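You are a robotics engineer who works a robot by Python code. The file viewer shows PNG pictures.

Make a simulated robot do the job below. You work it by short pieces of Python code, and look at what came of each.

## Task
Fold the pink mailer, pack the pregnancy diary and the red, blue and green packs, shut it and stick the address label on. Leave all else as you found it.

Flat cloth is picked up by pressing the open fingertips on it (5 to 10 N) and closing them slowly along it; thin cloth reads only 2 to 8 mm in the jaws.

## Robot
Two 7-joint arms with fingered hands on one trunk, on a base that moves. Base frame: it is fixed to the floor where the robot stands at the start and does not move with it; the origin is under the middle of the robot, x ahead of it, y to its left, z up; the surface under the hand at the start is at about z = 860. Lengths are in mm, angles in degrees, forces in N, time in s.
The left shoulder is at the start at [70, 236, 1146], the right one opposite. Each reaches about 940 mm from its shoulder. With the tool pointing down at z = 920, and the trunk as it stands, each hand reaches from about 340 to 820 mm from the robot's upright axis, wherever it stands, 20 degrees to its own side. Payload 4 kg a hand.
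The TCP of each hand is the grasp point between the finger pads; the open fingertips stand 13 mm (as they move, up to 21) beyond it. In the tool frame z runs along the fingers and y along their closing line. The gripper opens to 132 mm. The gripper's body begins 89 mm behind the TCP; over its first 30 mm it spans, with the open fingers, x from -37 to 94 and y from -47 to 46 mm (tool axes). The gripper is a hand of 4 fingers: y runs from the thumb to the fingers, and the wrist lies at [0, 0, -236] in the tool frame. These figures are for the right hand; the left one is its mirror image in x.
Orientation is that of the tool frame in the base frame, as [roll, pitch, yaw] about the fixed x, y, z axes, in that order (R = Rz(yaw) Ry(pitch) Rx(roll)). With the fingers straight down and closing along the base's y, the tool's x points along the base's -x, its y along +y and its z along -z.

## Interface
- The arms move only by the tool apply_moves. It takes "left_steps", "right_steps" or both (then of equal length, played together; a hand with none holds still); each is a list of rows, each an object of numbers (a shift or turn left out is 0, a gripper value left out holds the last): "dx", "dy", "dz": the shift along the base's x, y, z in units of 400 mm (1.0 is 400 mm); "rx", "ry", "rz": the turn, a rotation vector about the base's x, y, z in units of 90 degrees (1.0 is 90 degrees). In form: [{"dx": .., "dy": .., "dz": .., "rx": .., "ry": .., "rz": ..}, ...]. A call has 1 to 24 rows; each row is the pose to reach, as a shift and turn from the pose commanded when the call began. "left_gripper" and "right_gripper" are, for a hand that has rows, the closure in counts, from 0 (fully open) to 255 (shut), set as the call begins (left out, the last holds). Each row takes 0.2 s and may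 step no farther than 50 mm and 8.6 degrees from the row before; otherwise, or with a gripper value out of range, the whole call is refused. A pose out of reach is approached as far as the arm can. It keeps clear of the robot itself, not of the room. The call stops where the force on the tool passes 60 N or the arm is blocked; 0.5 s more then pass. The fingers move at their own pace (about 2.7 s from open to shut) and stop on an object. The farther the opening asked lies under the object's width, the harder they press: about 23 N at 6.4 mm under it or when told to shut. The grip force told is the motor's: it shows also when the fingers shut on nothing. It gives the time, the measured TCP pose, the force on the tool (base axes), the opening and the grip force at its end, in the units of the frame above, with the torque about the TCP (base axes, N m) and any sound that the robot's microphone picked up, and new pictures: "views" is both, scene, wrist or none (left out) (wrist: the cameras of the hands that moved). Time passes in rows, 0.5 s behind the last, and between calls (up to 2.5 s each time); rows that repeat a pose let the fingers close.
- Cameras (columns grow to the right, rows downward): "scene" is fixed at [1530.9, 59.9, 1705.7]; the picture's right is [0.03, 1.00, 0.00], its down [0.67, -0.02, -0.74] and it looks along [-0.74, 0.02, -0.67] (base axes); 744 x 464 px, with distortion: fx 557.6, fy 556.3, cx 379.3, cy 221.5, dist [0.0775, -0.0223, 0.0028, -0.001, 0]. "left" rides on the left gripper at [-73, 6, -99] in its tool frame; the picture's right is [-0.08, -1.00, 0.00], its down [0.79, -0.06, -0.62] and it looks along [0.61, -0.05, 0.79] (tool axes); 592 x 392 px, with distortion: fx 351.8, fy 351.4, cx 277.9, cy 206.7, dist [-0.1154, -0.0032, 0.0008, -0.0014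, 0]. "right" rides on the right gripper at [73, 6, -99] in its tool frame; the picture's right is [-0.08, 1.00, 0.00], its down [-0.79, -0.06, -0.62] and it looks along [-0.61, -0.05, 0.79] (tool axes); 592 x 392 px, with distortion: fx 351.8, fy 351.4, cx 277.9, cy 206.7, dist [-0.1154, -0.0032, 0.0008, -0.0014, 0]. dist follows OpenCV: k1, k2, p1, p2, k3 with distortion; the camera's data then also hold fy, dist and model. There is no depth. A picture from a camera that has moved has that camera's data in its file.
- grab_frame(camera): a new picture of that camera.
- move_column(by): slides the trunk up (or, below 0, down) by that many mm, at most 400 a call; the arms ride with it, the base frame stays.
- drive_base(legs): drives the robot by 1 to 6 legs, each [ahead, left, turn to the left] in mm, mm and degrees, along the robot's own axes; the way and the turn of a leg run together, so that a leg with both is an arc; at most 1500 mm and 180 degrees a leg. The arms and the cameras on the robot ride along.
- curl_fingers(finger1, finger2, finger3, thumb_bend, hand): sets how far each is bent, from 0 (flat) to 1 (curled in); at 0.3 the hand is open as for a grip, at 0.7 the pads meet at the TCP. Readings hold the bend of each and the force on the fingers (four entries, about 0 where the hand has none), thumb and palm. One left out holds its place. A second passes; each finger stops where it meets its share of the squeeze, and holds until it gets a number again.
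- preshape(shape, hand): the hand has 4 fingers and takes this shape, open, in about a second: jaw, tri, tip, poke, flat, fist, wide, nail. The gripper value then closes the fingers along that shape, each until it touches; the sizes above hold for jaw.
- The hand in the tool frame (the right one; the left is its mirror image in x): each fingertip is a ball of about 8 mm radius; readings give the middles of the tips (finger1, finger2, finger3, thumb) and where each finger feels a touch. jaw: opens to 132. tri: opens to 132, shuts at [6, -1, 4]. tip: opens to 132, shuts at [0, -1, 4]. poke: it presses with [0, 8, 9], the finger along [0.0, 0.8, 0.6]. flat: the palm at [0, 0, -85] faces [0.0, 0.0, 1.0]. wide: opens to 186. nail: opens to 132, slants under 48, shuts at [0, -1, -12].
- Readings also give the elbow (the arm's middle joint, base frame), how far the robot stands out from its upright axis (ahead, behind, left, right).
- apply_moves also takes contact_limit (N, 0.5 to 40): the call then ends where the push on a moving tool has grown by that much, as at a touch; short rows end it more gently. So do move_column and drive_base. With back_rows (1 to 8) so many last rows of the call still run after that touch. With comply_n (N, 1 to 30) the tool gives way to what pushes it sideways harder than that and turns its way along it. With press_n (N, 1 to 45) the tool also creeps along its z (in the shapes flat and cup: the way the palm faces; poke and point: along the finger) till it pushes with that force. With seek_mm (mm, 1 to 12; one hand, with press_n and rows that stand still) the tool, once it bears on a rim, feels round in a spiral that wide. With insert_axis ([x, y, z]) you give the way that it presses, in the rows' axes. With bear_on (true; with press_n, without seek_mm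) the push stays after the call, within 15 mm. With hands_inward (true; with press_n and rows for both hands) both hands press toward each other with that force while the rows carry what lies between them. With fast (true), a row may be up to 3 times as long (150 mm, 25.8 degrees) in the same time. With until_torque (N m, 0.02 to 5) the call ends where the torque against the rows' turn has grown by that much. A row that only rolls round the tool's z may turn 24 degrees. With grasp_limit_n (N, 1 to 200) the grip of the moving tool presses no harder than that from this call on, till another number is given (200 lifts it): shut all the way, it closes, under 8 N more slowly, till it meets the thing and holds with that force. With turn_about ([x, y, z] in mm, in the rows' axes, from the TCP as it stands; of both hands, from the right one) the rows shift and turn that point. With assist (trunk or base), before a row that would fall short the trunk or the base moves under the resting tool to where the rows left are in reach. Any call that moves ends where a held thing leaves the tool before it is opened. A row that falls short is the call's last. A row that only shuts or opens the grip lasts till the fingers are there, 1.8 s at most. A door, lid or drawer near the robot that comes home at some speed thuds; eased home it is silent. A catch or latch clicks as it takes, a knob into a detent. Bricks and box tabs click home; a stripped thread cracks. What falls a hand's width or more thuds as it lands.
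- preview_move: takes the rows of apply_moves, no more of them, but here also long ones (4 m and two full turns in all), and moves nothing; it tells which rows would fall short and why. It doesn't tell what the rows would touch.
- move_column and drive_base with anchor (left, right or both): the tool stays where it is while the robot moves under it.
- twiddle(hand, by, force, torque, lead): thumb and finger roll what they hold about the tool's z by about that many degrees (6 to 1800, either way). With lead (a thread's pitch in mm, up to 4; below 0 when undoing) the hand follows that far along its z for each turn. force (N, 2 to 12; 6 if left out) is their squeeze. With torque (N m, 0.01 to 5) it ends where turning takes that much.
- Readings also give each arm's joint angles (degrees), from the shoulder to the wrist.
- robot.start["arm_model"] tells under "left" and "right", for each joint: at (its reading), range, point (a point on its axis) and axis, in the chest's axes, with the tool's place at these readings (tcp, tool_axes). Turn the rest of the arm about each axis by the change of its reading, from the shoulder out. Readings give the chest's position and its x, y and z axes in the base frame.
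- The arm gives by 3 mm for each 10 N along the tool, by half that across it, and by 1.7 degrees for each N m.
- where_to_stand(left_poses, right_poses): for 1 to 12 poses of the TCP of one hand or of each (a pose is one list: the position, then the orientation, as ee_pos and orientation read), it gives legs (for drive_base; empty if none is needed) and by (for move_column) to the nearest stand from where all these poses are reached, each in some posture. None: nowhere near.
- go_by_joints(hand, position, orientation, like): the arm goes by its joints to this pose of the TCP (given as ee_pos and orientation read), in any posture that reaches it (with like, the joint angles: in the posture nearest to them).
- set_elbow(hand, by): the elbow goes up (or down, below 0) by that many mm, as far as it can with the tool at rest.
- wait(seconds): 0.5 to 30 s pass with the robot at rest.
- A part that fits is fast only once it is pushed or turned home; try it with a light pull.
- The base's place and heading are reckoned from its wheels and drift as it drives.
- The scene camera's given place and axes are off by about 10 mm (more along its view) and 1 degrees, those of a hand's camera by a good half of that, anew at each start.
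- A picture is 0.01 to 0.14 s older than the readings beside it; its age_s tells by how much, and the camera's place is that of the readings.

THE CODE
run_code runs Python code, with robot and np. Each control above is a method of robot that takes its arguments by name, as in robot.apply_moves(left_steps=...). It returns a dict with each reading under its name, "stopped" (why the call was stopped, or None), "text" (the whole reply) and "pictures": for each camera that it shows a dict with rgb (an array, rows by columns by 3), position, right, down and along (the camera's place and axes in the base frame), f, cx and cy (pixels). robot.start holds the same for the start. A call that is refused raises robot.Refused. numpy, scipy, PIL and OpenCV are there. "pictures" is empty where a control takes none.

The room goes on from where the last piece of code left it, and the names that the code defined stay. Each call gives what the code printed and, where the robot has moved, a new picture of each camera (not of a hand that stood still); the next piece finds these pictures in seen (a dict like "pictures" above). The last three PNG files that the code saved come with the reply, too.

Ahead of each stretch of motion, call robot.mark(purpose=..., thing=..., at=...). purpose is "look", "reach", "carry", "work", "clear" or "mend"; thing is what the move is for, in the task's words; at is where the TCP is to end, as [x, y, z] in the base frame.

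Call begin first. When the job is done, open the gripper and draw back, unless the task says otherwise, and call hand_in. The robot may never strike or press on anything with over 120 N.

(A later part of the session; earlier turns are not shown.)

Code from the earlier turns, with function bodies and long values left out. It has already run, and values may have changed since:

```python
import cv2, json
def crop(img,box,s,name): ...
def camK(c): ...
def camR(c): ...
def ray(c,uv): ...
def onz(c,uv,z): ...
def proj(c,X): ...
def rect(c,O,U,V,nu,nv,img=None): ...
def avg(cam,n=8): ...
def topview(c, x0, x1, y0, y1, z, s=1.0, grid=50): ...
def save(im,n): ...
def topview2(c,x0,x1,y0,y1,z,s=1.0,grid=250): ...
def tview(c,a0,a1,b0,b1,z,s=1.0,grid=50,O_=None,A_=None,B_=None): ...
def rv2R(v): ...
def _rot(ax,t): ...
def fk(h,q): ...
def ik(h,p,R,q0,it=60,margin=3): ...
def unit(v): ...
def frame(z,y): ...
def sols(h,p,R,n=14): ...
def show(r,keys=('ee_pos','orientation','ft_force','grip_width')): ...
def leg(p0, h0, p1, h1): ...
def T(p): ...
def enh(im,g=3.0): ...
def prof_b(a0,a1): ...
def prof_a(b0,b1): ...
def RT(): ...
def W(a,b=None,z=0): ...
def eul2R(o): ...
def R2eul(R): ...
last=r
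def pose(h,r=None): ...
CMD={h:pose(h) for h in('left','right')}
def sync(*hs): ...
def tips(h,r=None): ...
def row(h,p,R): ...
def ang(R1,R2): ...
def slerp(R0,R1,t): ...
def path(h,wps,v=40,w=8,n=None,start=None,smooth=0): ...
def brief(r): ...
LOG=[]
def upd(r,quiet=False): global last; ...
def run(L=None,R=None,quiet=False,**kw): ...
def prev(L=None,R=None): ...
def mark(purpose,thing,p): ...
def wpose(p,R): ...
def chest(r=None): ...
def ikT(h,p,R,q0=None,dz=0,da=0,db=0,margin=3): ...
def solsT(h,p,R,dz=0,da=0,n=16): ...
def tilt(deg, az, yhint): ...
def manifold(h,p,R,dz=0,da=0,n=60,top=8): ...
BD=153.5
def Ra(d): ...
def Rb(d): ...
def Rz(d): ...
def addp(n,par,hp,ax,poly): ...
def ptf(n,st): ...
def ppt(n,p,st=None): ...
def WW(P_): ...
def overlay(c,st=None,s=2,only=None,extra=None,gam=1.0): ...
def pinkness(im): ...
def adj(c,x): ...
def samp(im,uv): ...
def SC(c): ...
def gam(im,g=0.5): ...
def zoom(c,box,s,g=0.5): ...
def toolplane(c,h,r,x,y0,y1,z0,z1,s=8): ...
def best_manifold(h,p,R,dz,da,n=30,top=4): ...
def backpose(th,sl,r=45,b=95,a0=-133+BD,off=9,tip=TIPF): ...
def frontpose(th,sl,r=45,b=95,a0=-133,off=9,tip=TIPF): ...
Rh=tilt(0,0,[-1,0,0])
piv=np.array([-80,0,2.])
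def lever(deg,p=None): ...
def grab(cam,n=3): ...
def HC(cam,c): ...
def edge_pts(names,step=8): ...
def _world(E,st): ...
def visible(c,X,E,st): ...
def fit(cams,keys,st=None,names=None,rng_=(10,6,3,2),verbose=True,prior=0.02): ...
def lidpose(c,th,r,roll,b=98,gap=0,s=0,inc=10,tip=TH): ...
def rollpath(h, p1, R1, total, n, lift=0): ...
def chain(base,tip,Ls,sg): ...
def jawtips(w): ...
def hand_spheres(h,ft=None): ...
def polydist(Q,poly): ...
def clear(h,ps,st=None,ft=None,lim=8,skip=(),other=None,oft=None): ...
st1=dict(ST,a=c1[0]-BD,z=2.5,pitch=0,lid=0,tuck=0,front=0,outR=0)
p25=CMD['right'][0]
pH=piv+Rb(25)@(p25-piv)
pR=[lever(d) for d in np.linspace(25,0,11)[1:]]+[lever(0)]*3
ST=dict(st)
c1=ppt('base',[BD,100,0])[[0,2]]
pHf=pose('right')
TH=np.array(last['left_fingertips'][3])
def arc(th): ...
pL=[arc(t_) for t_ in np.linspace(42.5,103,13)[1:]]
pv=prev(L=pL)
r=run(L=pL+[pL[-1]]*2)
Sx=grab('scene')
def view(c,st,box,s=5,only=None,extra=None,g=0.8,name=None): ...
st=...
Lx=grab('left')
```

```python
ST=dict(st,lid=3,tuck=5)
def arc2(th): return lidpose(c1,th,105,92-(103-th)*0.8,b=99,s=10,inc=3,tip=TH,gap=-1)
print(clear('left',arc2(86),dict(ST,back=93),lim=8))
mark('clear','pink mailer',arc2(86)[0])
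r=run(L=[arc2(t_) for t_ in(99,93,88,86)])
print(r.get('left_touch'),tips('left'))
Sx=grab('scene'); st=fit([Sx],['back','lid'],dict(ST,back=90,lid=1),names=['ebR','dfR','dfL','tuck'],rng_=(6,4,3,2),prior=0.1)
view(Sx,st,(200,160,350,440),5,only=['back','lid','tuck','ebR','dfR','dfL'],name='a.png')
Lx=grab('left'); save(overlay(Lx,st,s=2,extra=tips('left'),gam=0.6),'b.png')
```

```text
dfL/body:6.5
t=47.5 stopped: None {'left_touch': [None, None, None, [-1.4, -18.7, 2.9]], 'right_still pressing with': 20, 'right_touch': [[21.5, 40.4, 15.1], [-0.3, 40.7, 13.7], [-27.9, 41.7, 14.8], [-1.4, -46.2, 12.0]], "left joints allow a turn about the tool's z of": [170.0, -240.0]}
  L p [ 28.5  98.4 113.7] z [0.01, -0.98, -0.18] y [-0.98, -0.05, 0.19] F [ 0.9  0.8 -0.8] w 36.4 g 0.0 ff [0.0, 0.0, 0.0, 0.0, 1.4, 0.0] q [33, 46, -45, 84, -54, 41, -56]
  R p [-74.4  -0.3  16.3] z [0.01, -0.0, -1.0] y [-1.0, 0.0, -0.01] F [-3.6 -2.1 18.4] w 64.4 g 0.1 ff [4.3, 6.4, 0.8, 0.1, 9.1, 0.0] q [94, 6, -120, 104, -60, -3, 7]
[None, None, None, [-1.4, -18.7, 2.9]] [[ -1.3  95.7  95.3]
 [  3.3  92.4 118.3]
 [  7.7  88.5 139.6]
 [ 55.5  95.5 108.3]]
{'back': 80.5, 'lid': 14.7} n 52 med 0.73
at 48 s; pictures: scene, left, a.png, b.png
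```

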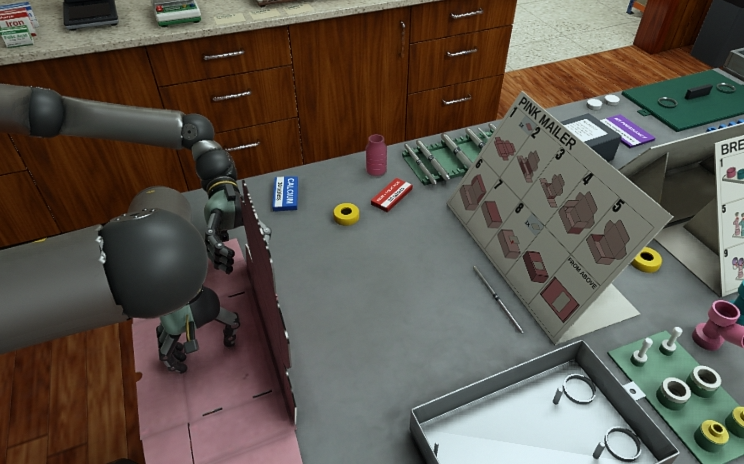

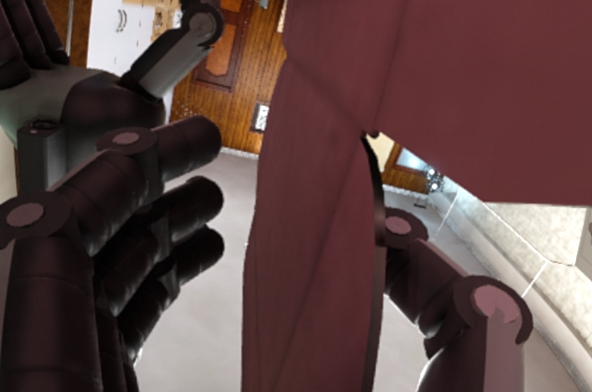

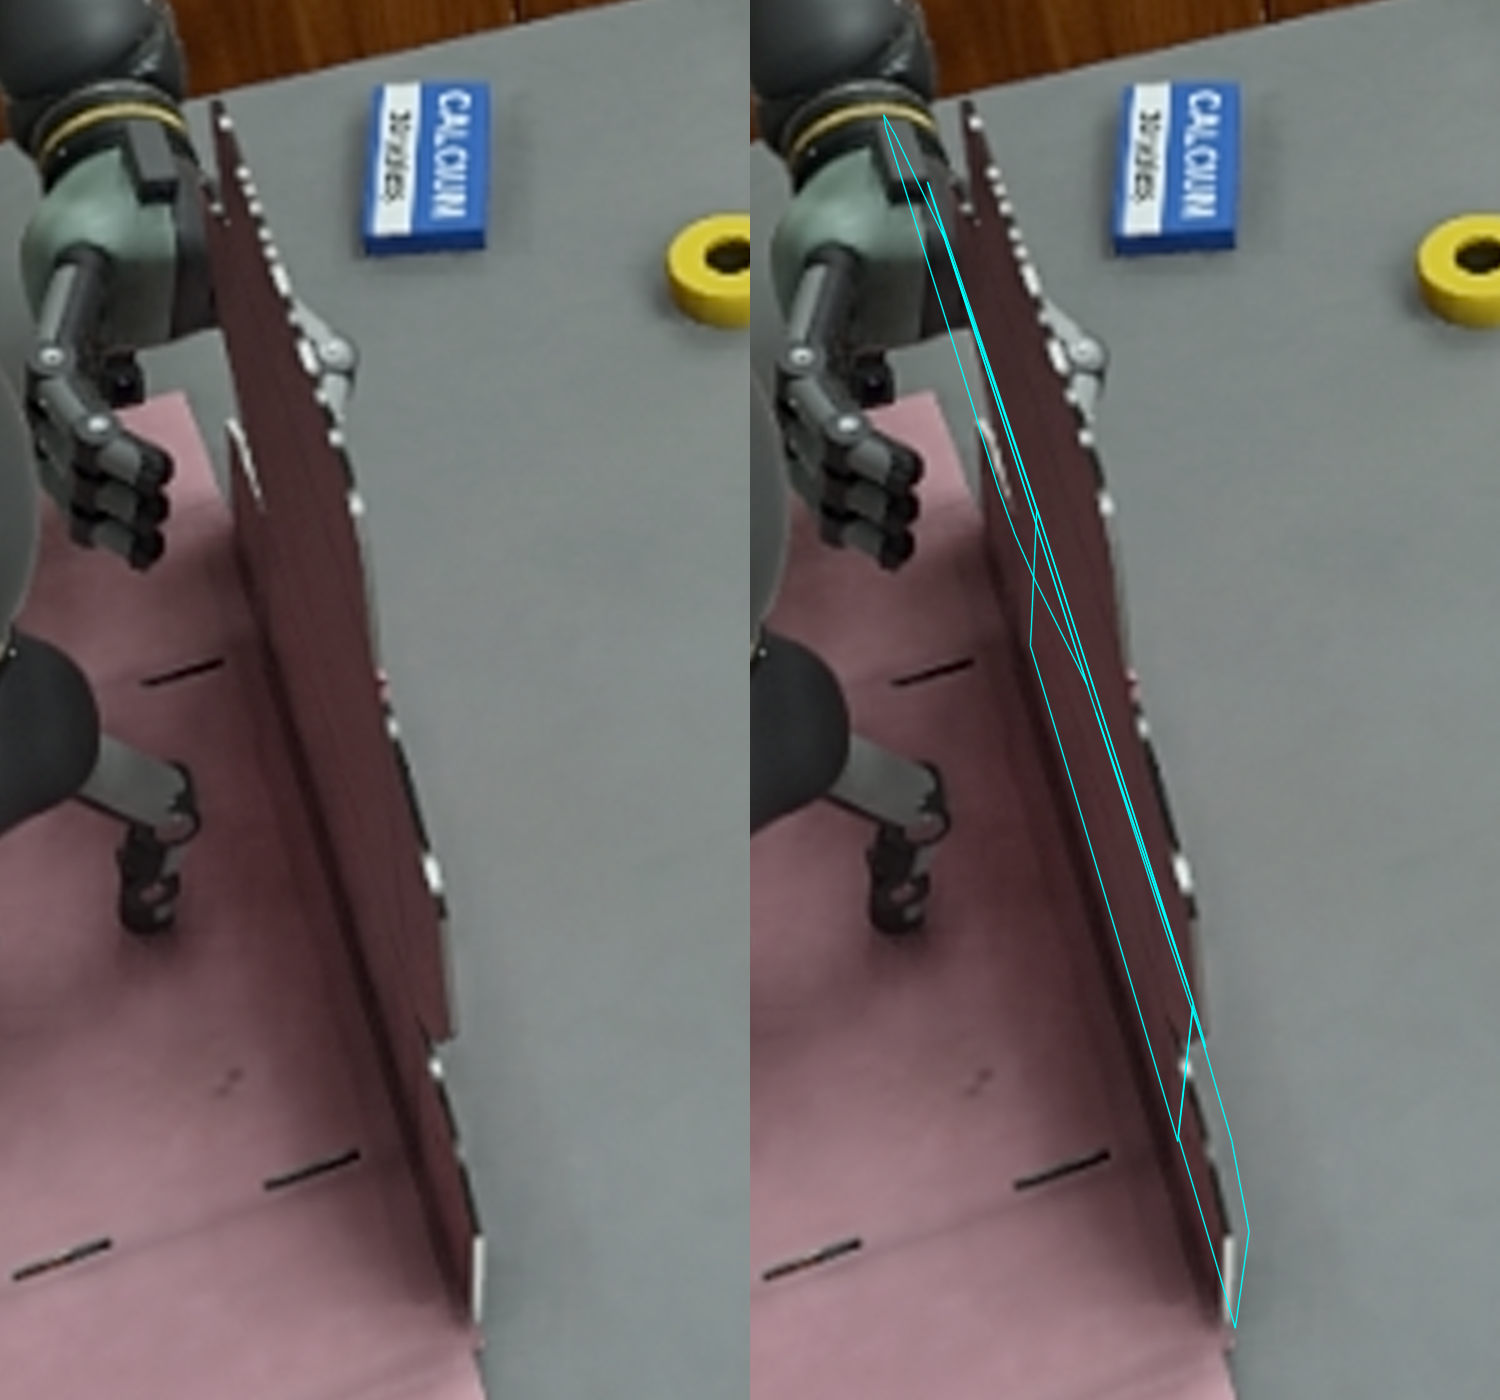

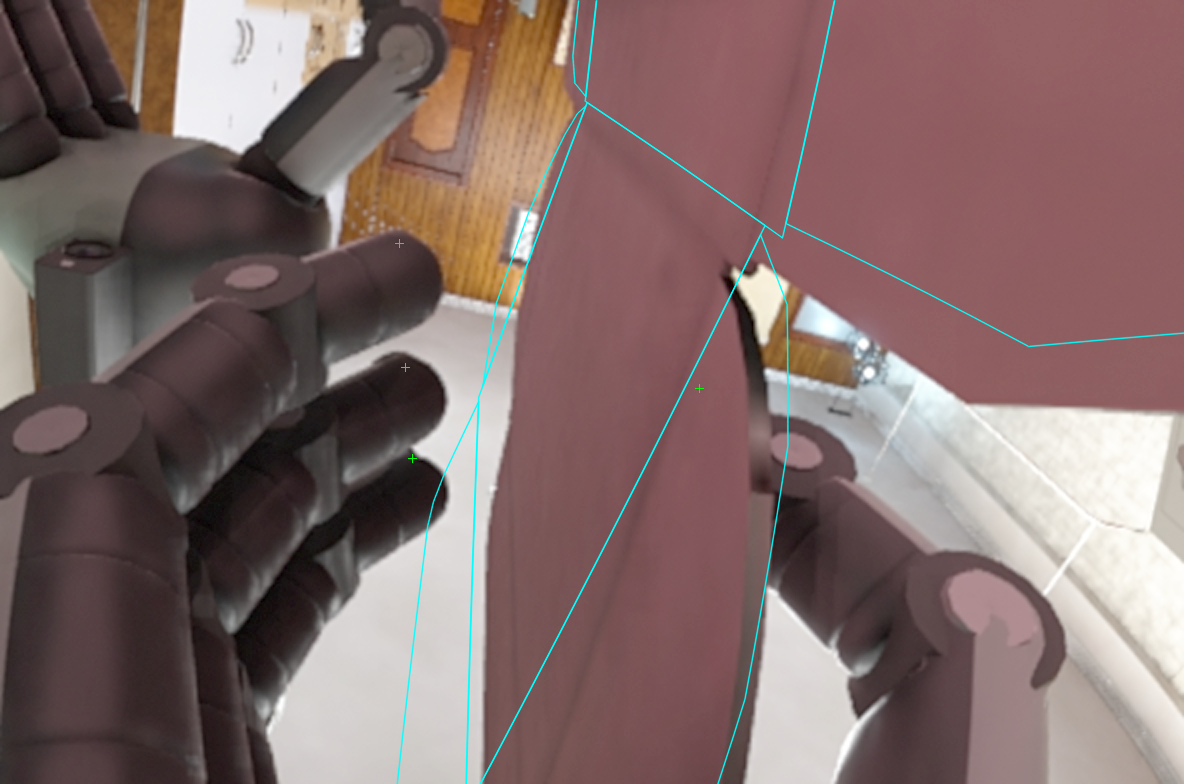

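```python
def meanF(sec=1.5):
    r=upd(robot.wait(seconds=sec),True)
    out={h:RT().T@np.array(r.get(h+'_mean force',r[h+'_ft_force'])) for h in('left','right')}
    print('t',r['t'],{h:np.round(v,2).tolist() for h,v in out.items()},r['left_finger forces'],r['right_finger forces']); return out
meanF(2)
for l in LOG[-4:]: print(l['t'],np.round(RT().T@np.array(l.get('left_mean force',[0,0,0])),2).tolist(),l['left_finger forces'])
```

```text
t 49.5 {'left': [1.19, 0.2, -0.26], 'right': [-0.46, -1.43, 18.79]} [0.0, 0.0, 0.1, 0.0, 1.3, 0.0] [0.0, 10.1, 0.2, 0.0, 8.2, 0.1]
42.9 [0.56, -0.13, -2.6] [0.0, 0.0, 0.0, 0.1, 2.1, 0.1]
46.2 [1.91, -0.16, 1.54] [0.1, 0.0, 0.0, 0.0, 1.9, 0.0]
47.5 [0.0, 0.0, 0.0] [0.0, 0.0, 0.0, 0.0, 1.4, 0.0]
49.5 [1.19, 0.2, -0.26] [0.0, 0.0, 0.1, 0.0, 1.3, 0.0]
at 50 s; pictures: scene
```

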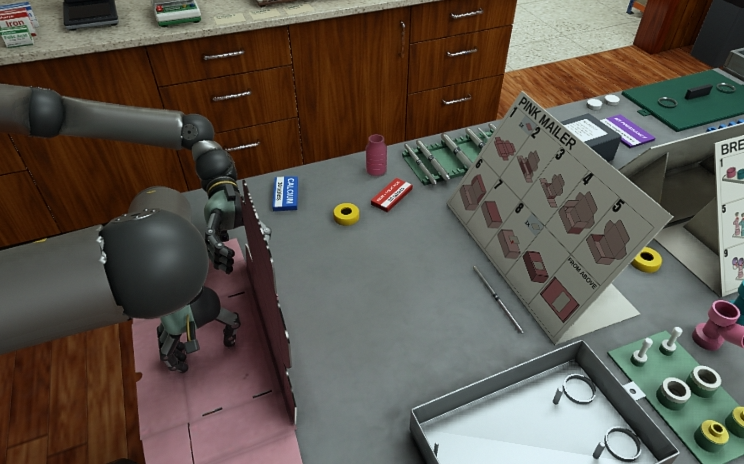

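```python
def arc3(th):
    u=(86-th)/26; return lidpose(c1,th,105+12*u,78.4-24*u,b=99,s=10-10*u,inc=3,tip=TH,gap=-1)
for t_ in(75,60): print(clear('left',arc3(t_),dict(ST,back=max(t_,67),lid=1),lim=6))
mark('clear','pink mailer',arc3(60)[0])
r=run(L=[arc3(t_) for t_ in(80,73,66,61,60)])
print(r.get('left_touch'),tips('left'))
Sx=grab('scene'); st=fit([Sx],['back','lid','tuck'],dict(ST,back=67,lid=1,tuck=4),names=['ebR','dfR','tuck','lid','back'],rng_=(10,6,4,2),prior=0.1)
view(Sx,st,(220,160,400,440),4,only=['back','lid','tuck','ebR','dfR','dfL'],name='a.png')
```

```text
lid/thumb.tip:-0.6 dfL/thumb.tip:4.1 lid/thumb:5.6

t=51.0 stopped: None {'left_touch': [None, None, None, [-1.2, -19.8, 3.4]], 'right_still pressing with': 20, 'right_touch': [[22.1, 40.6, 14.0], [0.3, 41.4, 14.0], [-24.9, 38.9, 13.7], [-0.8, -45.7, 14.0]], "left joints allow a turn about the tool's z of": [230.0, -230.0]}
  L p [ 82.7  97.1 115.4] z [0.04, -1.0, -0.03] y [-0.81, -0.05, 0.58] F [ 0.4 -0.7 -0.5] w 35.9 g 0.1 ff [0.0, 0.0, 0.0, 0.0, 0.6, 0.0] q [40, 37, -48, 63, -62, 51, -42]
  R p [-74.1   1.5  16.3] z [0.01, -0.0, -1.0] y [-1.0, -0.0, -0.01] F [-0.3 -2.2 21. ] w 63.1 g 0.1 ff [0.4, 11.8, 0.7, 0.1, 8.2, 0.1] q [94, 6, -120, 104, -60, -4, 6]
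[None, None, None, [-1.2, -19.8, 3.4]] [[ 48.4  90.4 111.3]
 [ 62.1  91.1 130.7]
 [ 75.   91.  148.6]
 [104.5  94.7  99.8]]
{'back': 62.8, 'lid': -1.3, 'tuck': 42.0} n 292 med 0.22
at 51 s; pictures: scene, left, a.png
```

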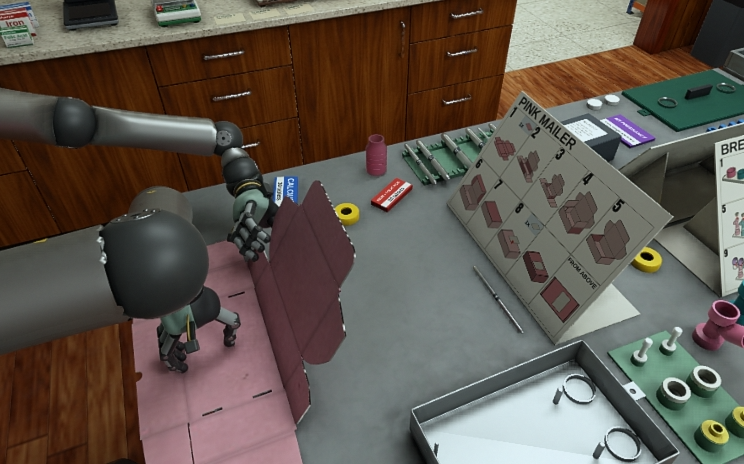

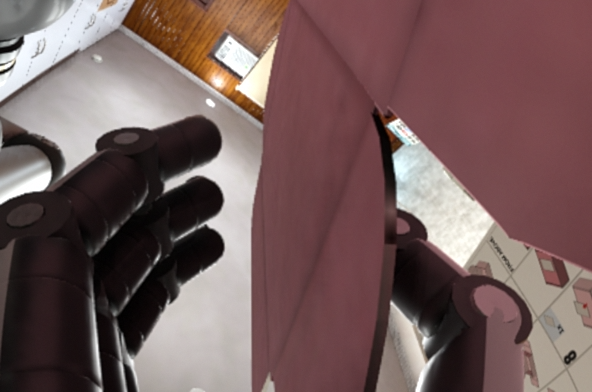

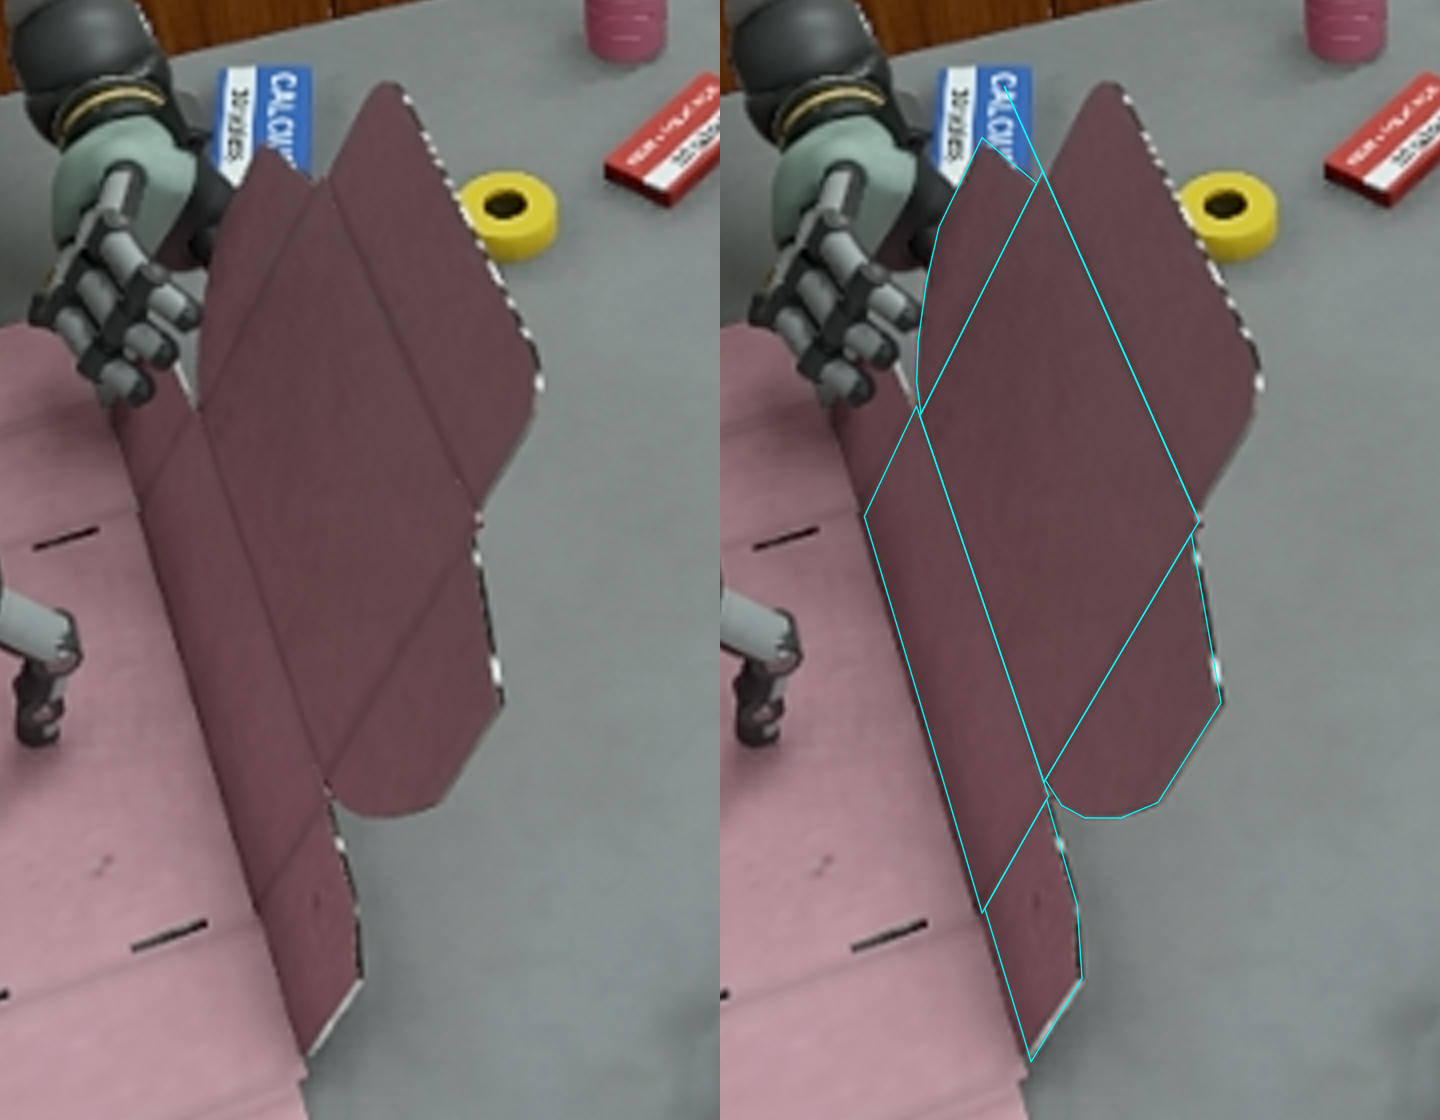

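```python
ST=dict(ST,back=62,lid=0,tuck=3)
sync('right')
pHs=(np.array([-30,-241,17.]),Rh)
def arc4(th):
    r_=np.interp(th,[55,90,141],[119,122,138]); roll=np.interp(th,[55,60,100,141],[50,54.4,88,116]); s=np.interp(th,[55,60,141],[0,0,15]); b=np.interp(th,[60,141],[99,105])
    return lidpose(c1,th,r_,roll,b=b,s=s,inc=np.interp(th,[60,141],[3,-2]),tip=TH,gap=-1)
for t_ in(56,80,100,120,141): print(t_,clear('left',arc4(t_),dict(ST,back=t_-2,lid=3),lim=14),'|',clear('right',pHs,dict(ST,back=t_-2,lid=3),lim=14,skip=('inR','topR')))
pR=path('right',[([-74,-10,42],Rh),([-60,-200,48],Rh),([-30,-241,40],Rh),([-30,-241,22],Rh)],v=35,smooth=1)
for p_ in pR[1:-1:2]: print(clear('right',p_,lim=8))
prev(R=pR); prev(L=[arc4(t_) for t_ in np.linspace(60,141,14)])
```

```text
56 lid/thumb.tip:-3.7 dfL/thumb.tip:1.3 lid/thumb:2.6 dfL/thumb:3.1 | table/f2.tip:1.9 table/f1.tip:2.1 table/f3.tip:2.6 table/thumb.tip:3.1 table/f2:8.8 table/f1:8.9 table/thumb:8.9 table/f3:9.3
80 lid/thumb.tip:-3.9 dfL/thumb.tip:0.6 lid/thumb:2.5 dfL/thumb:2.9 dfL/body:13.3 | table/f2.tip:1.9 table/f1.tip:2.1 table/f3.tip:2.6 table/thumb.tip:3.1 table/f2:8.8 table/f1:8.9 table/thumb:8.9 table/f3:9.3
100 lid/thumb.tip:-3.9 dfL/thumb.tip:0.1 lid/thumb:2.7 dfL/thumb:3.0 dfL/body:12.7 | table/f2.tip:1.9 table/f1.tip:2.1 table/f3.tip:2.6 table/thumb.tip:3.1 table/f2:8.8 table/f1:8.9 table/thumb:8.9 table/f3:9.3
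120 lid/thumb.tip:-3.6 dfL/thumb.tip:-0.2 lid/thumb:3.0 dfL/thumb:3.2 dfL/body:11.1 | table/f2.tip:1.9 table/f1.tip:2.1 table/f3.tip:2.6 table/thumb.tip:3.1 table/f2:8.8 table/f1:8.9 table/thumb:8.9 table/f3:9.3
141 lid/thumb.tip:-3.3 dfL/thumb.tip:-0.5 lid/thumb:3.4 dfL/thumb:3.5 dfL/body:9.3 | table/f2.tip:1.9 table/f1.tip:2.1 table/f3.tip:2.6 table/thumb.tip:3.1 table/f2:8.8 table/f1:8.9 table/thumb:8.9 table/f3:9.3




every row is in reach
right fingertips at the last pose, as now bent (base frame): [[1176.0, -113.0, 871.0], [1155.0, -123.0, 871.0], [1133.0, -130.0, 871.0], [1126.0, -47.0, 873.0]]
every row is in reach
left fingertips at the last pose, as now bent (base frame): [[838.0, -279.0, 913.0], [847.0, -286.0, 933.0], [856.0, -293.0, 953.0], [831.0, -242.0, 956.0]]
at 51 s; pictures: scene
```

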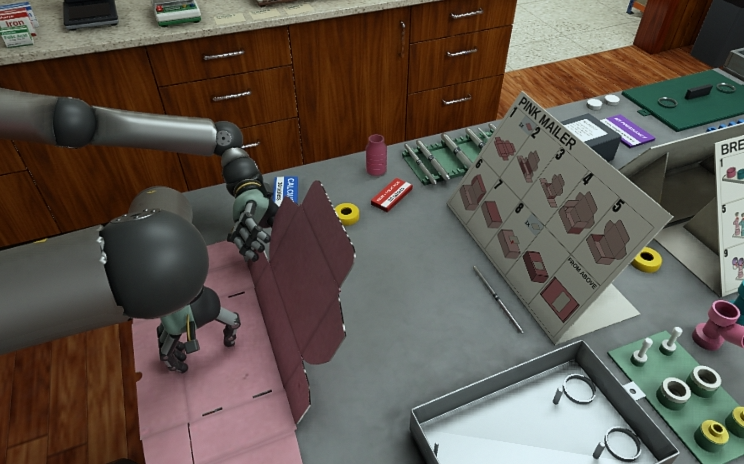

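```python
pR=path('right',[([-74,-10,48],Rh),([-60,-200,54],Rh),([-30,-241,44],Rh),([-30,-241,28],Rh)],v=35,smooth=1)
mark('reach','pink mailer',pHs[0])
r=run(L=[arc4(56)],R=pR)
sync('right'); p0=CMD['right'][0]
mark('work','pink mailer',pHs[0])
r=run(R=[([p0[0],p0[1],min(p0[2],19)],Rh)]*5,press_n=25,bear_on=True)
print(tips('right'))
Sx=grab('scene'); st=fit([Sx],['a','b','yaw','back','lid'],dict(ST,back=58,lid=-1,tuck=2),rng_=(8,5,3,2),prior=0.1)
save(overlay(Sx,st,s=3)[300:,200:1500],'b.png')
```

```text
t=53.9 stopped: None {"left joints allow a turn about the tool's z of": [230.0, -220.0], "right joints allow a turn about the tool's z of": [200.0, -150.0]}
  L p [ 90.6  98.2 112.5] z [0.04, -1.0, -0.03] y [-0.78, -0.05, 0.63] F [0.4 0.2 0.1] w 37.1 g 0.0 ff [0.0, 0.0, 0.0, 0.0, 0.2, 0.0] q [42, 36, -49, 60, -63, 52, -41]
  R p [ -28.4 -245.3   23.5] z [0.01, -0.0, -1.0] y [-1.0, 0.0, -0.01] F [ 0.5 -0.4 -0.2] w 62.1 g 0.1 ff [0.1, 0.1, 0.0, 0.0, 0.1, 0.0] q [97, 44, -124, 111, -61, -6, -26]
t=55.1 stopped: None {'left_mean force': [-0.23, 0.03, -0.21], 'right_mean force': [3.1, -0.72, 22.94], 'right_still pressing with': 25, 'right_touch': [[22.3, 39.8, 14.4], [-0.3, 41.3, 14.0], [-23.2, 40.4, 14.1], [-0.5, -44.4, 13.1]], "right joints allow a turn about the tool's z of": [200.0, -150.0]}
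  L p [ 89.8  98.3 113.3] z [0.04, -1.0, -0.03] y [-0.78, -0.05, 0.63] F [ 0.1 -0.3 -0.4] w 37.1 g 0.1 ff [0.1, 0.0, 0.1, 0.0, 0.3, 0.0] q [43, 36, -50, 59, -63, 53, -41]
  R p [ -28.7 -245.3   15.8] z [-0.01, -0.0, -1.0] y [-1.0, -0.0, 0.01] F [-1.6 -3.5 26.2] w 62.4 g 0.0 ff [5.3, 5.7, 5.8, 0.0, 9.3, 0.0] q [96, 44, -124, 109, -61, -5, -27]
[[ -68.7 -268.2   11.6]
 [ -68.5 -245.6   11.2]
 [ -68.8 -222.7   11.1]
 [  10.9 -245.5   13.1]]
{'a': -131.1, 'b': -5.8, 'yaw': 2.8, 'back': 51.5, 'lid': -0.3} n 681 med 0.24
at 55 s; pictures: scene, right, left, b.png
```

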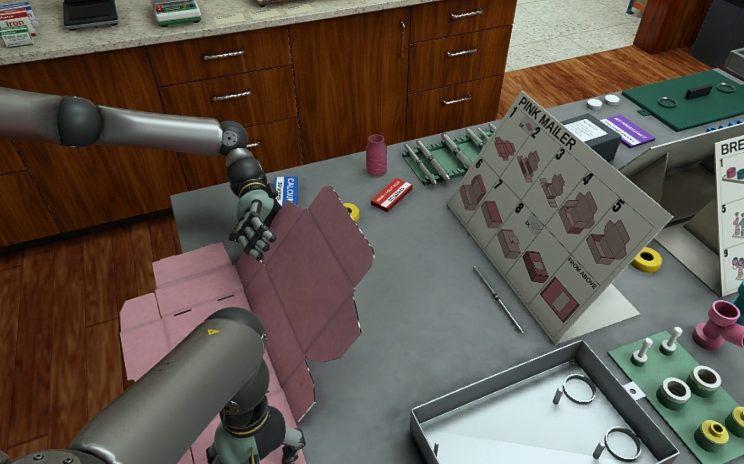

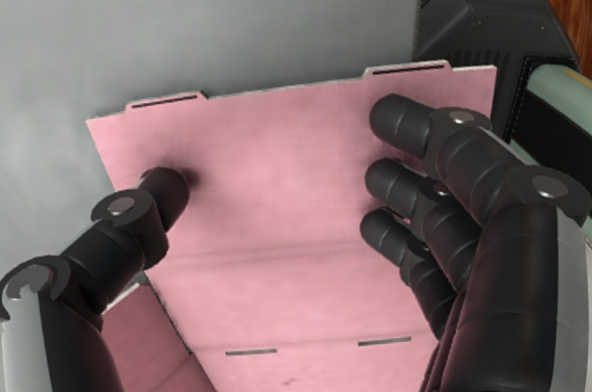

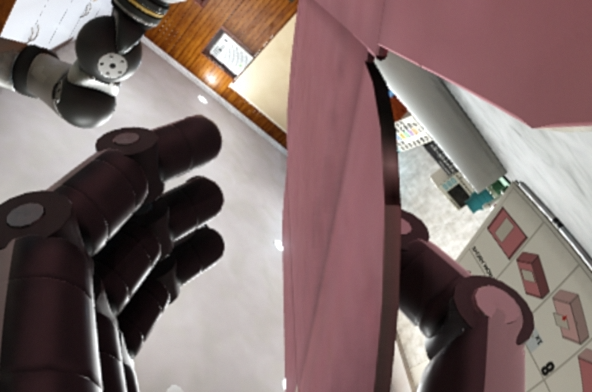

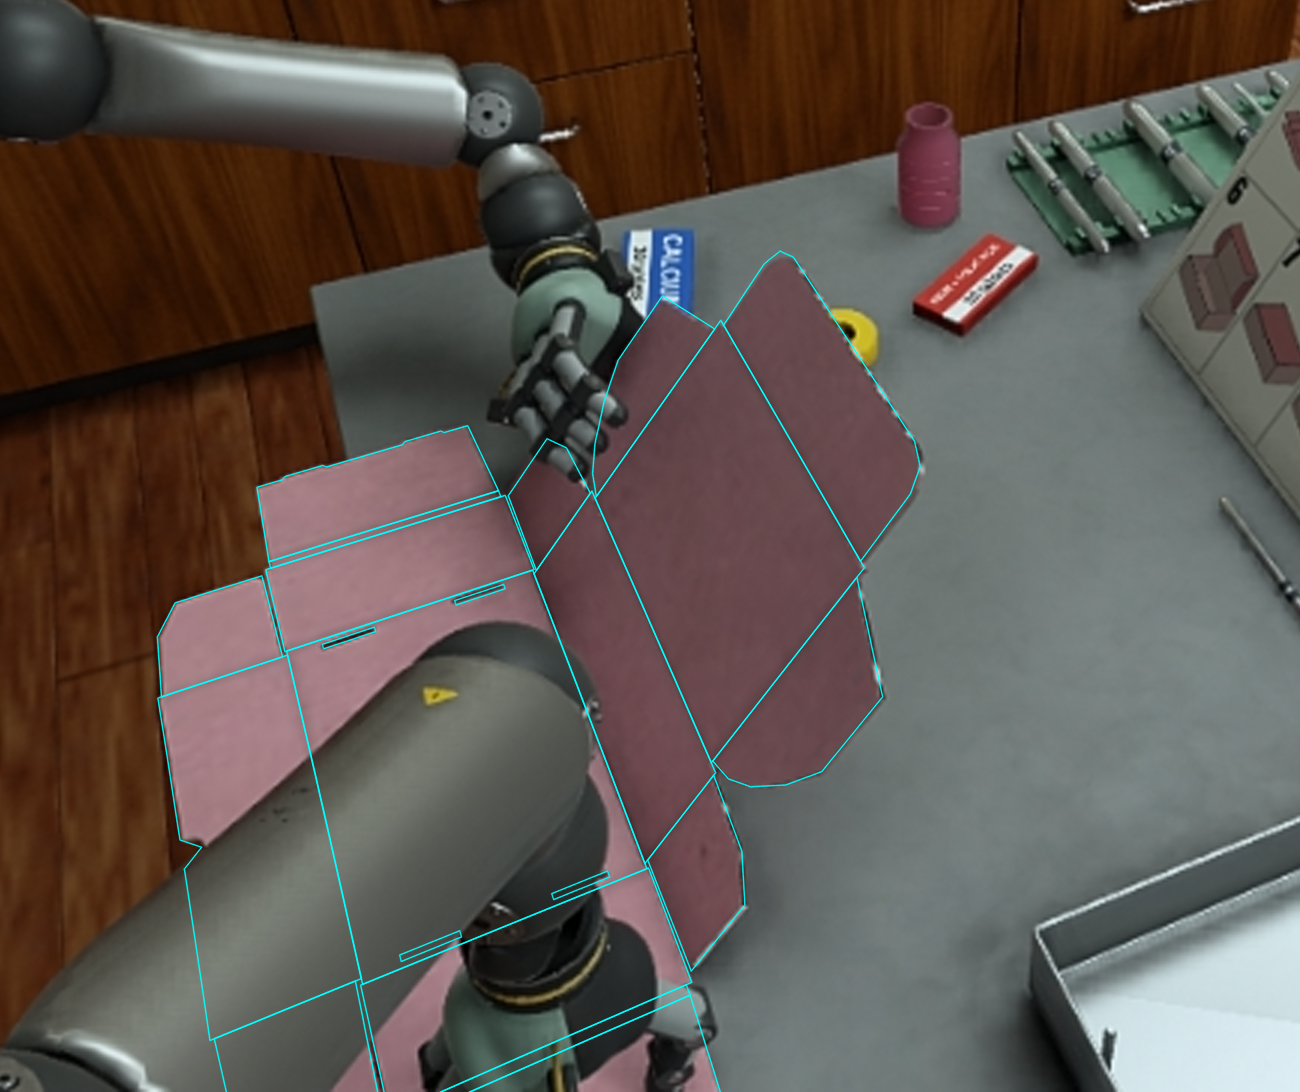

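```python
ST=dict(st)
def bx(p,R=None,st=None):
    st=st or ST; Y=Rz(st['yaw']); q=Y@np.array(p,float)+[st['a'],st['b'],0]
    return q if R is None else (q,Y@R)
def xb(p,st=None):
    st=st or ST; return (np.array(p,float)-[st['a'],st['b'],0])@Rz(st['yaw'])
print(xb(tips('left')[3]))
def arc5(th):
    r_=np.interp(th,[51,90,146],[129,128,142]); roll=np.interp(th,[51,100,146],[50,88,118]); s=np.interp(th,[51,146],[0,16]); b=np.interp(th,[51,146],[92,105])
    return bx(*lidpose([BD,2.5],th,r_,roll,b=b,s=s,inc=np.interp(th,[51,146],[3,-2]),tip=TH,gap=0))
print(arc5(52)[0],CMD['left'][0],ang(arc5(52)[1],CMD['left'][1]))
for t_ in(56,80,100,120,135,147): print(t_,clear('left',arc5(t_),dict(ST,back=t_-2,lid=4),lim=12),'|',clear('right',pose('right'),dict(ST,back=t_-2,lid=3),lim=14,skip=('inR','topR')).replace('table/','T'))
pL=[arc5(t_) for t_ in np.linspace(52,147,17)[1:]]; pv=prev(L=pL)
```

```text
[247.1  89.9  95.4]
[ 84.6  98.3 114.8] [ 90.5 100.1 113.1] 2.701582419504159
56 lid/thumb.tip:0.5 dfL/thumb:1.5 dfL/body:4.6 lid/thumb:6.9 dfL/thumb.tip:10.7 | Tf3.tip:1.0 Tf2.tip:1.1 Tf1.tip:1.5 Tthumb.tip:2.1 Tthumb:7.6 Tf3:7.9 Tf2:8.1 Tf1:8.4
80 lid/thumb.tip:0.4 dfL/thumb:4.3 lid/thumb:7.0 dfL/body:7.2 dfL/thumb.tip:7.9 | Tf3.tip:1.0 Tf2.tip:1.1 Tf1.tip:1.5 Tthumb.tip:2.1 Tthumb:7.6 Tf3:7.9 Tf2:8.1 Tf1:8.4
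100 lid/thumb.tip:0.4 dfL/thumb.tip:5.8 lid/thumb:7.1 dfL/thumb:7.2 dfL/body:8.7 | Tf3.tip:1.0 Tf2.tip:1.1 Tf1.tip:1.5 Tthumb.tip:2.1 Tthumb:7.6 Tf3:7.9 Tf2:8.1 Tf1:8.4
120 lid/thumb.tip:0.4 dfL/thumb.tip:3.9 lid/thumb:7.1 dfL/thumb:7.6 dfL/body:8.6 | Tf3.tip:1.0 Tf2.tip:1.1 Tf1.tip:1.5 Tthumb.tip:2.1 Tthumb:7.6 Tf3:7.9 Tf2:8.1 Tf1:8.4
135 lid/thumb.tip:0.5 dfL/thumb.tip:2.7 lid/thumb:7.1 dfL/thumb:7.3 dfL/body:10.1 | Tf3.tip:1.0 Tf2.tip:1.1 Tf1.tip:1.5 Tthumb.tip:2.1 Tthumb:7.6 Tf3:7.9 Tf2:8.1 Tf1:8.4
147 lid/thumb.tip:0.5 dfL/thumb.tip:1.9 lid/thumb:7.1 dfL/thumb:7.1 dfL/f3:11.3 dfL/body:12.0 | Tf3.tip:1.0 Tf2.tip:1.1 Tf1.tip:1.5 Tthumb.tip:2.1 Tthumb:7.6 Tf3:7.9 Tf2:8.1 Tf1:8.4
every row is in reach
left fingertips at the last pose, as now bent (base frame): [[854.0, -306.0, 904.0], [864.0, -313.0, 924.0], [874.0, -320.0, 943.0], [845.0, -269.0, 949.0]]
at 55 s; pictures: scene
```

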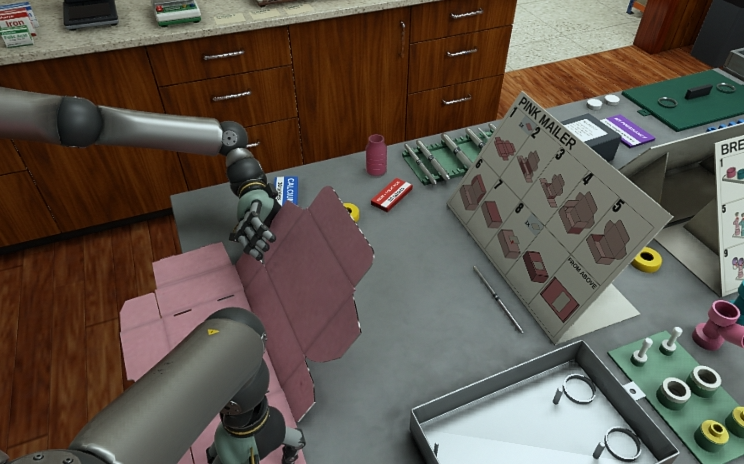

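```python
mark('work','pink mailer',pL[-1][0])
r=run(L=pL+[pL[-1]]*3)
print(xb(tips('left')[3]),RT().T@np.array(r['left_mean force']))
Sx=grab('scene'); st=fit([Sx],['a','b','yaw','back','lid'],dict(ST,back=144,lid=5,tuck=4),rng_=(8,5,3,2),prior=0.1)
view(Sx,st,(60,190,330,464),3,name='a.png')
```

```text
t=59.4 stopped: None {'left_mean force': [0.1, 2.77, 2.21], 'left_touch': [None, None, None, [-4.1, -22.0, 5.1]], 'right_mean force': [3.35, -1.45, 23.92], 'right_still pressing with': 25, 'right_touch': [[22.7, 40.4, 13.9], [-0.6, 40.3, 13.5], [-22.9, 40.6, 14.4], [-0.7, -46.5, 14.9]], "left joints allow a turn about the tool's z of": [80.0, -270.0]}
  L p [-120.3  100.5   78.8] z [0.14, -0.96, -0.26] y [-0.89, -0.01, -0.46] F [ 2.1 -1.2  1.6] w 37.1 g 0.2 ff [0.0, 0.0, 0.0, 0.0, 3.1, 0.0] q [0, 64, -38, 115, -29, 27, -89]
  R p [ -28.2 -243.3   16.1] z [-0.01, -0.0, -1.0] y [-1.0, -0.01, 0.01] F [-2.4 -1.5 22.3] w 62.7 g 0.0 ff [6.4, 2.5, 7.5, 0.0, 7.3, 0.0] q [96, 44, -124, 109, -61, -5, -28]
[ 42.1 100.5  90.5] [ 2.5 -1.1  2.2]
{'a': -132.6, 'b': -4.3, 'yaw': 3.7, 'back': 140.4, 'lid': 11.1} n 324 med 0.23
at 59 s; pictures: scene, left, a.png
```

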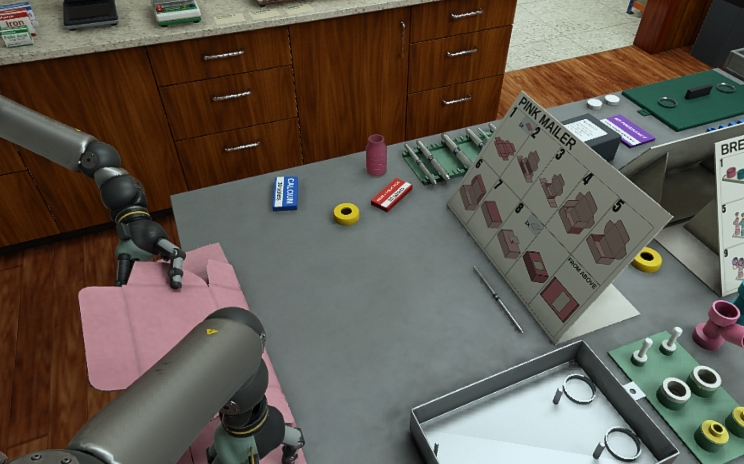

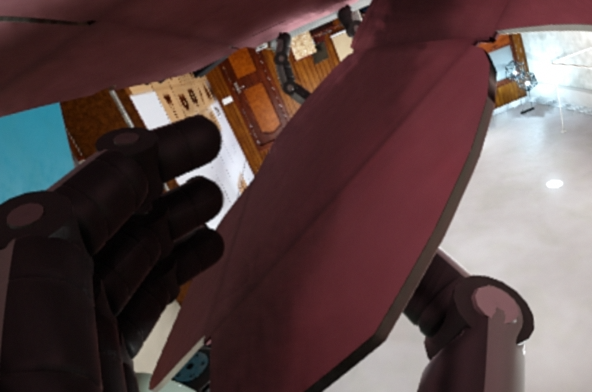

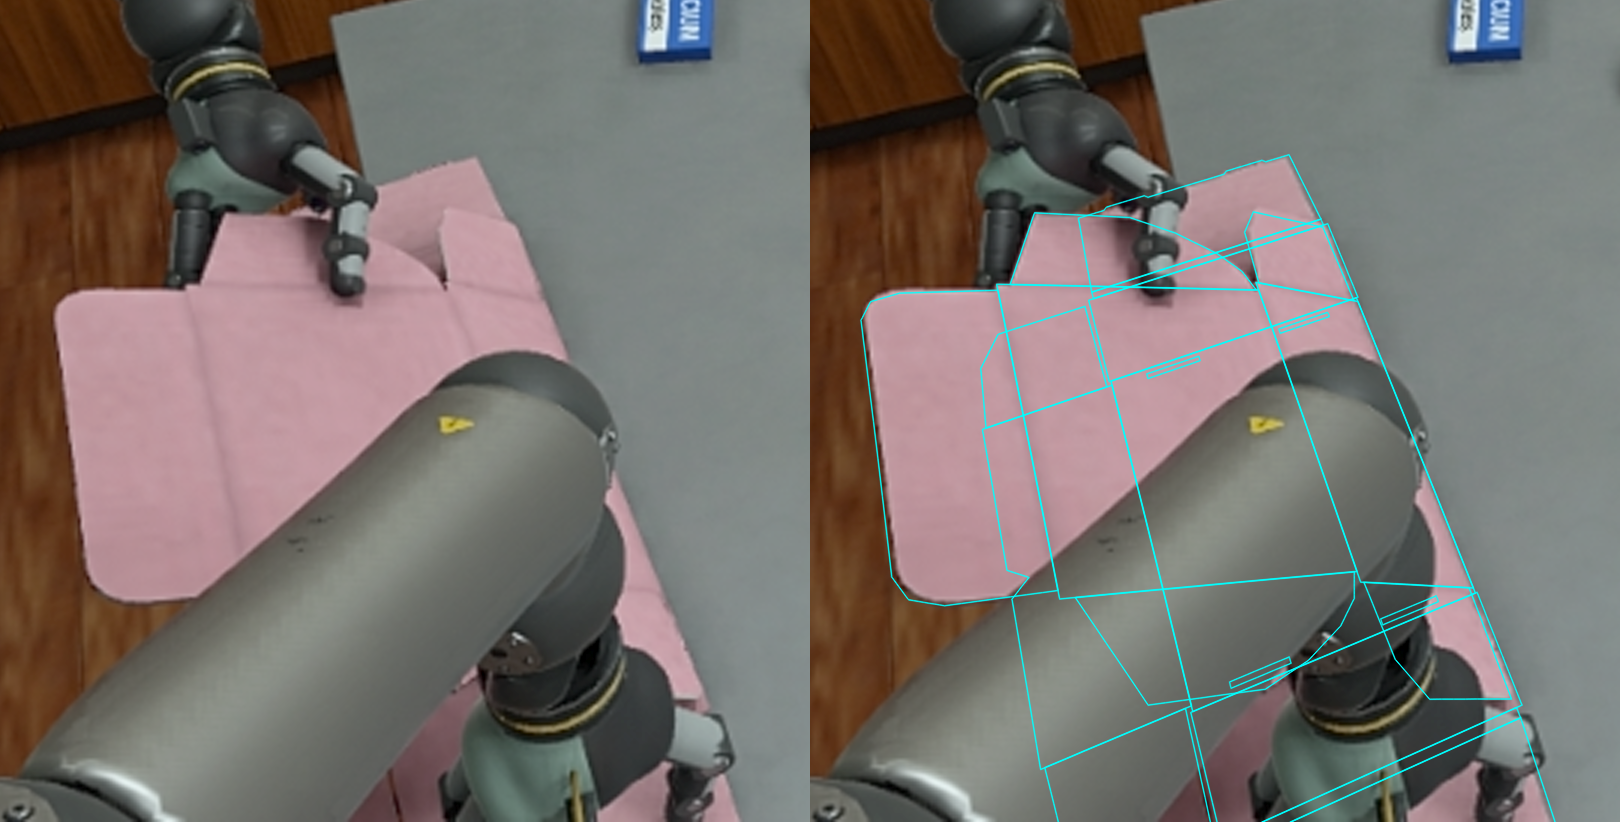

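```python
ST=dict(st)
def arc6(th):
    r_=np.interp(th,[51,90,146],[129,128,142]); roll=np.interp(th,[51,100,146],[52,96,118]); s=np.interp(th,[51,146],[0,16]); b=np.interp(th,[51,146],[100,103])
    return bx(*lidpose([BD,2.5],th,r_,roll,b=b,s=s,inc=np.interp(th,[51,146],[3,-2]),tip=TH,gap=0))
pL=[arc6(t_) for t_ in np.linspace(146,84,10)[1:]]
mark('clear','pink mailer',pL[-1][0])
r=run(L=pL+[pL[-1]]*2)
print(xb(tips('left')[3]),RT().T@np.array(r['left_mean force']))
Sx=grab('scene'); Lx=grab('left')
st=dict(ST,back=84,lid=3,tuck=3)
view(Sx,st,(200,160,350,440),5,only=['back','lid','tuck','ebR','dfR','dfL'],name='a.png')
```

```text
t=62.8 stopped: None {'left_mean force': [0.01, 0.53, 0.11], 'left_touch': [None, None, None, [-0.3, -18.8, 2.9]], 'right_mean force': [3.08, -1.86, 25.56], 'right_still pressing with': 25, 'right_touch': [[23.3, 39.5, 13.9], [0.4, 40.0, 13.8], [-23.2, 40.2, 13.9], [0.6, -46.0, 14.4]], "left joints allow a turn about the tool's z of": [170.0, -240.0]}
  L p [ 12.8 106.4 131.7] z [0.07, -0.99, -0.1] y [-0.99, -0.08, 0.14] F [0.1 0.2 0. ] w 37.1 g 0.1 ff [0.0, 0.0, 0.1, 0.0, 0.3, 0.1] q [25, 49, -38, 91, -50, 42, -55]
  R p [ -28.1 -243.2   15.8] z [-0.01, -0.0, -1.0] y [-1.0, -0.01, 0.01] F [-2.8 -2.7 25.6] w 62.8 g 0.0 ff [4.7, 4.1, 7.1, 0.1, 9.4, 0.0] q [96, 44, -123, 109, -61, -5, -28]
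[180.4  98.4 127.8] [ 0.5 -0.2  0.1]
at 63 s; pictures: scene, left, a.png
```

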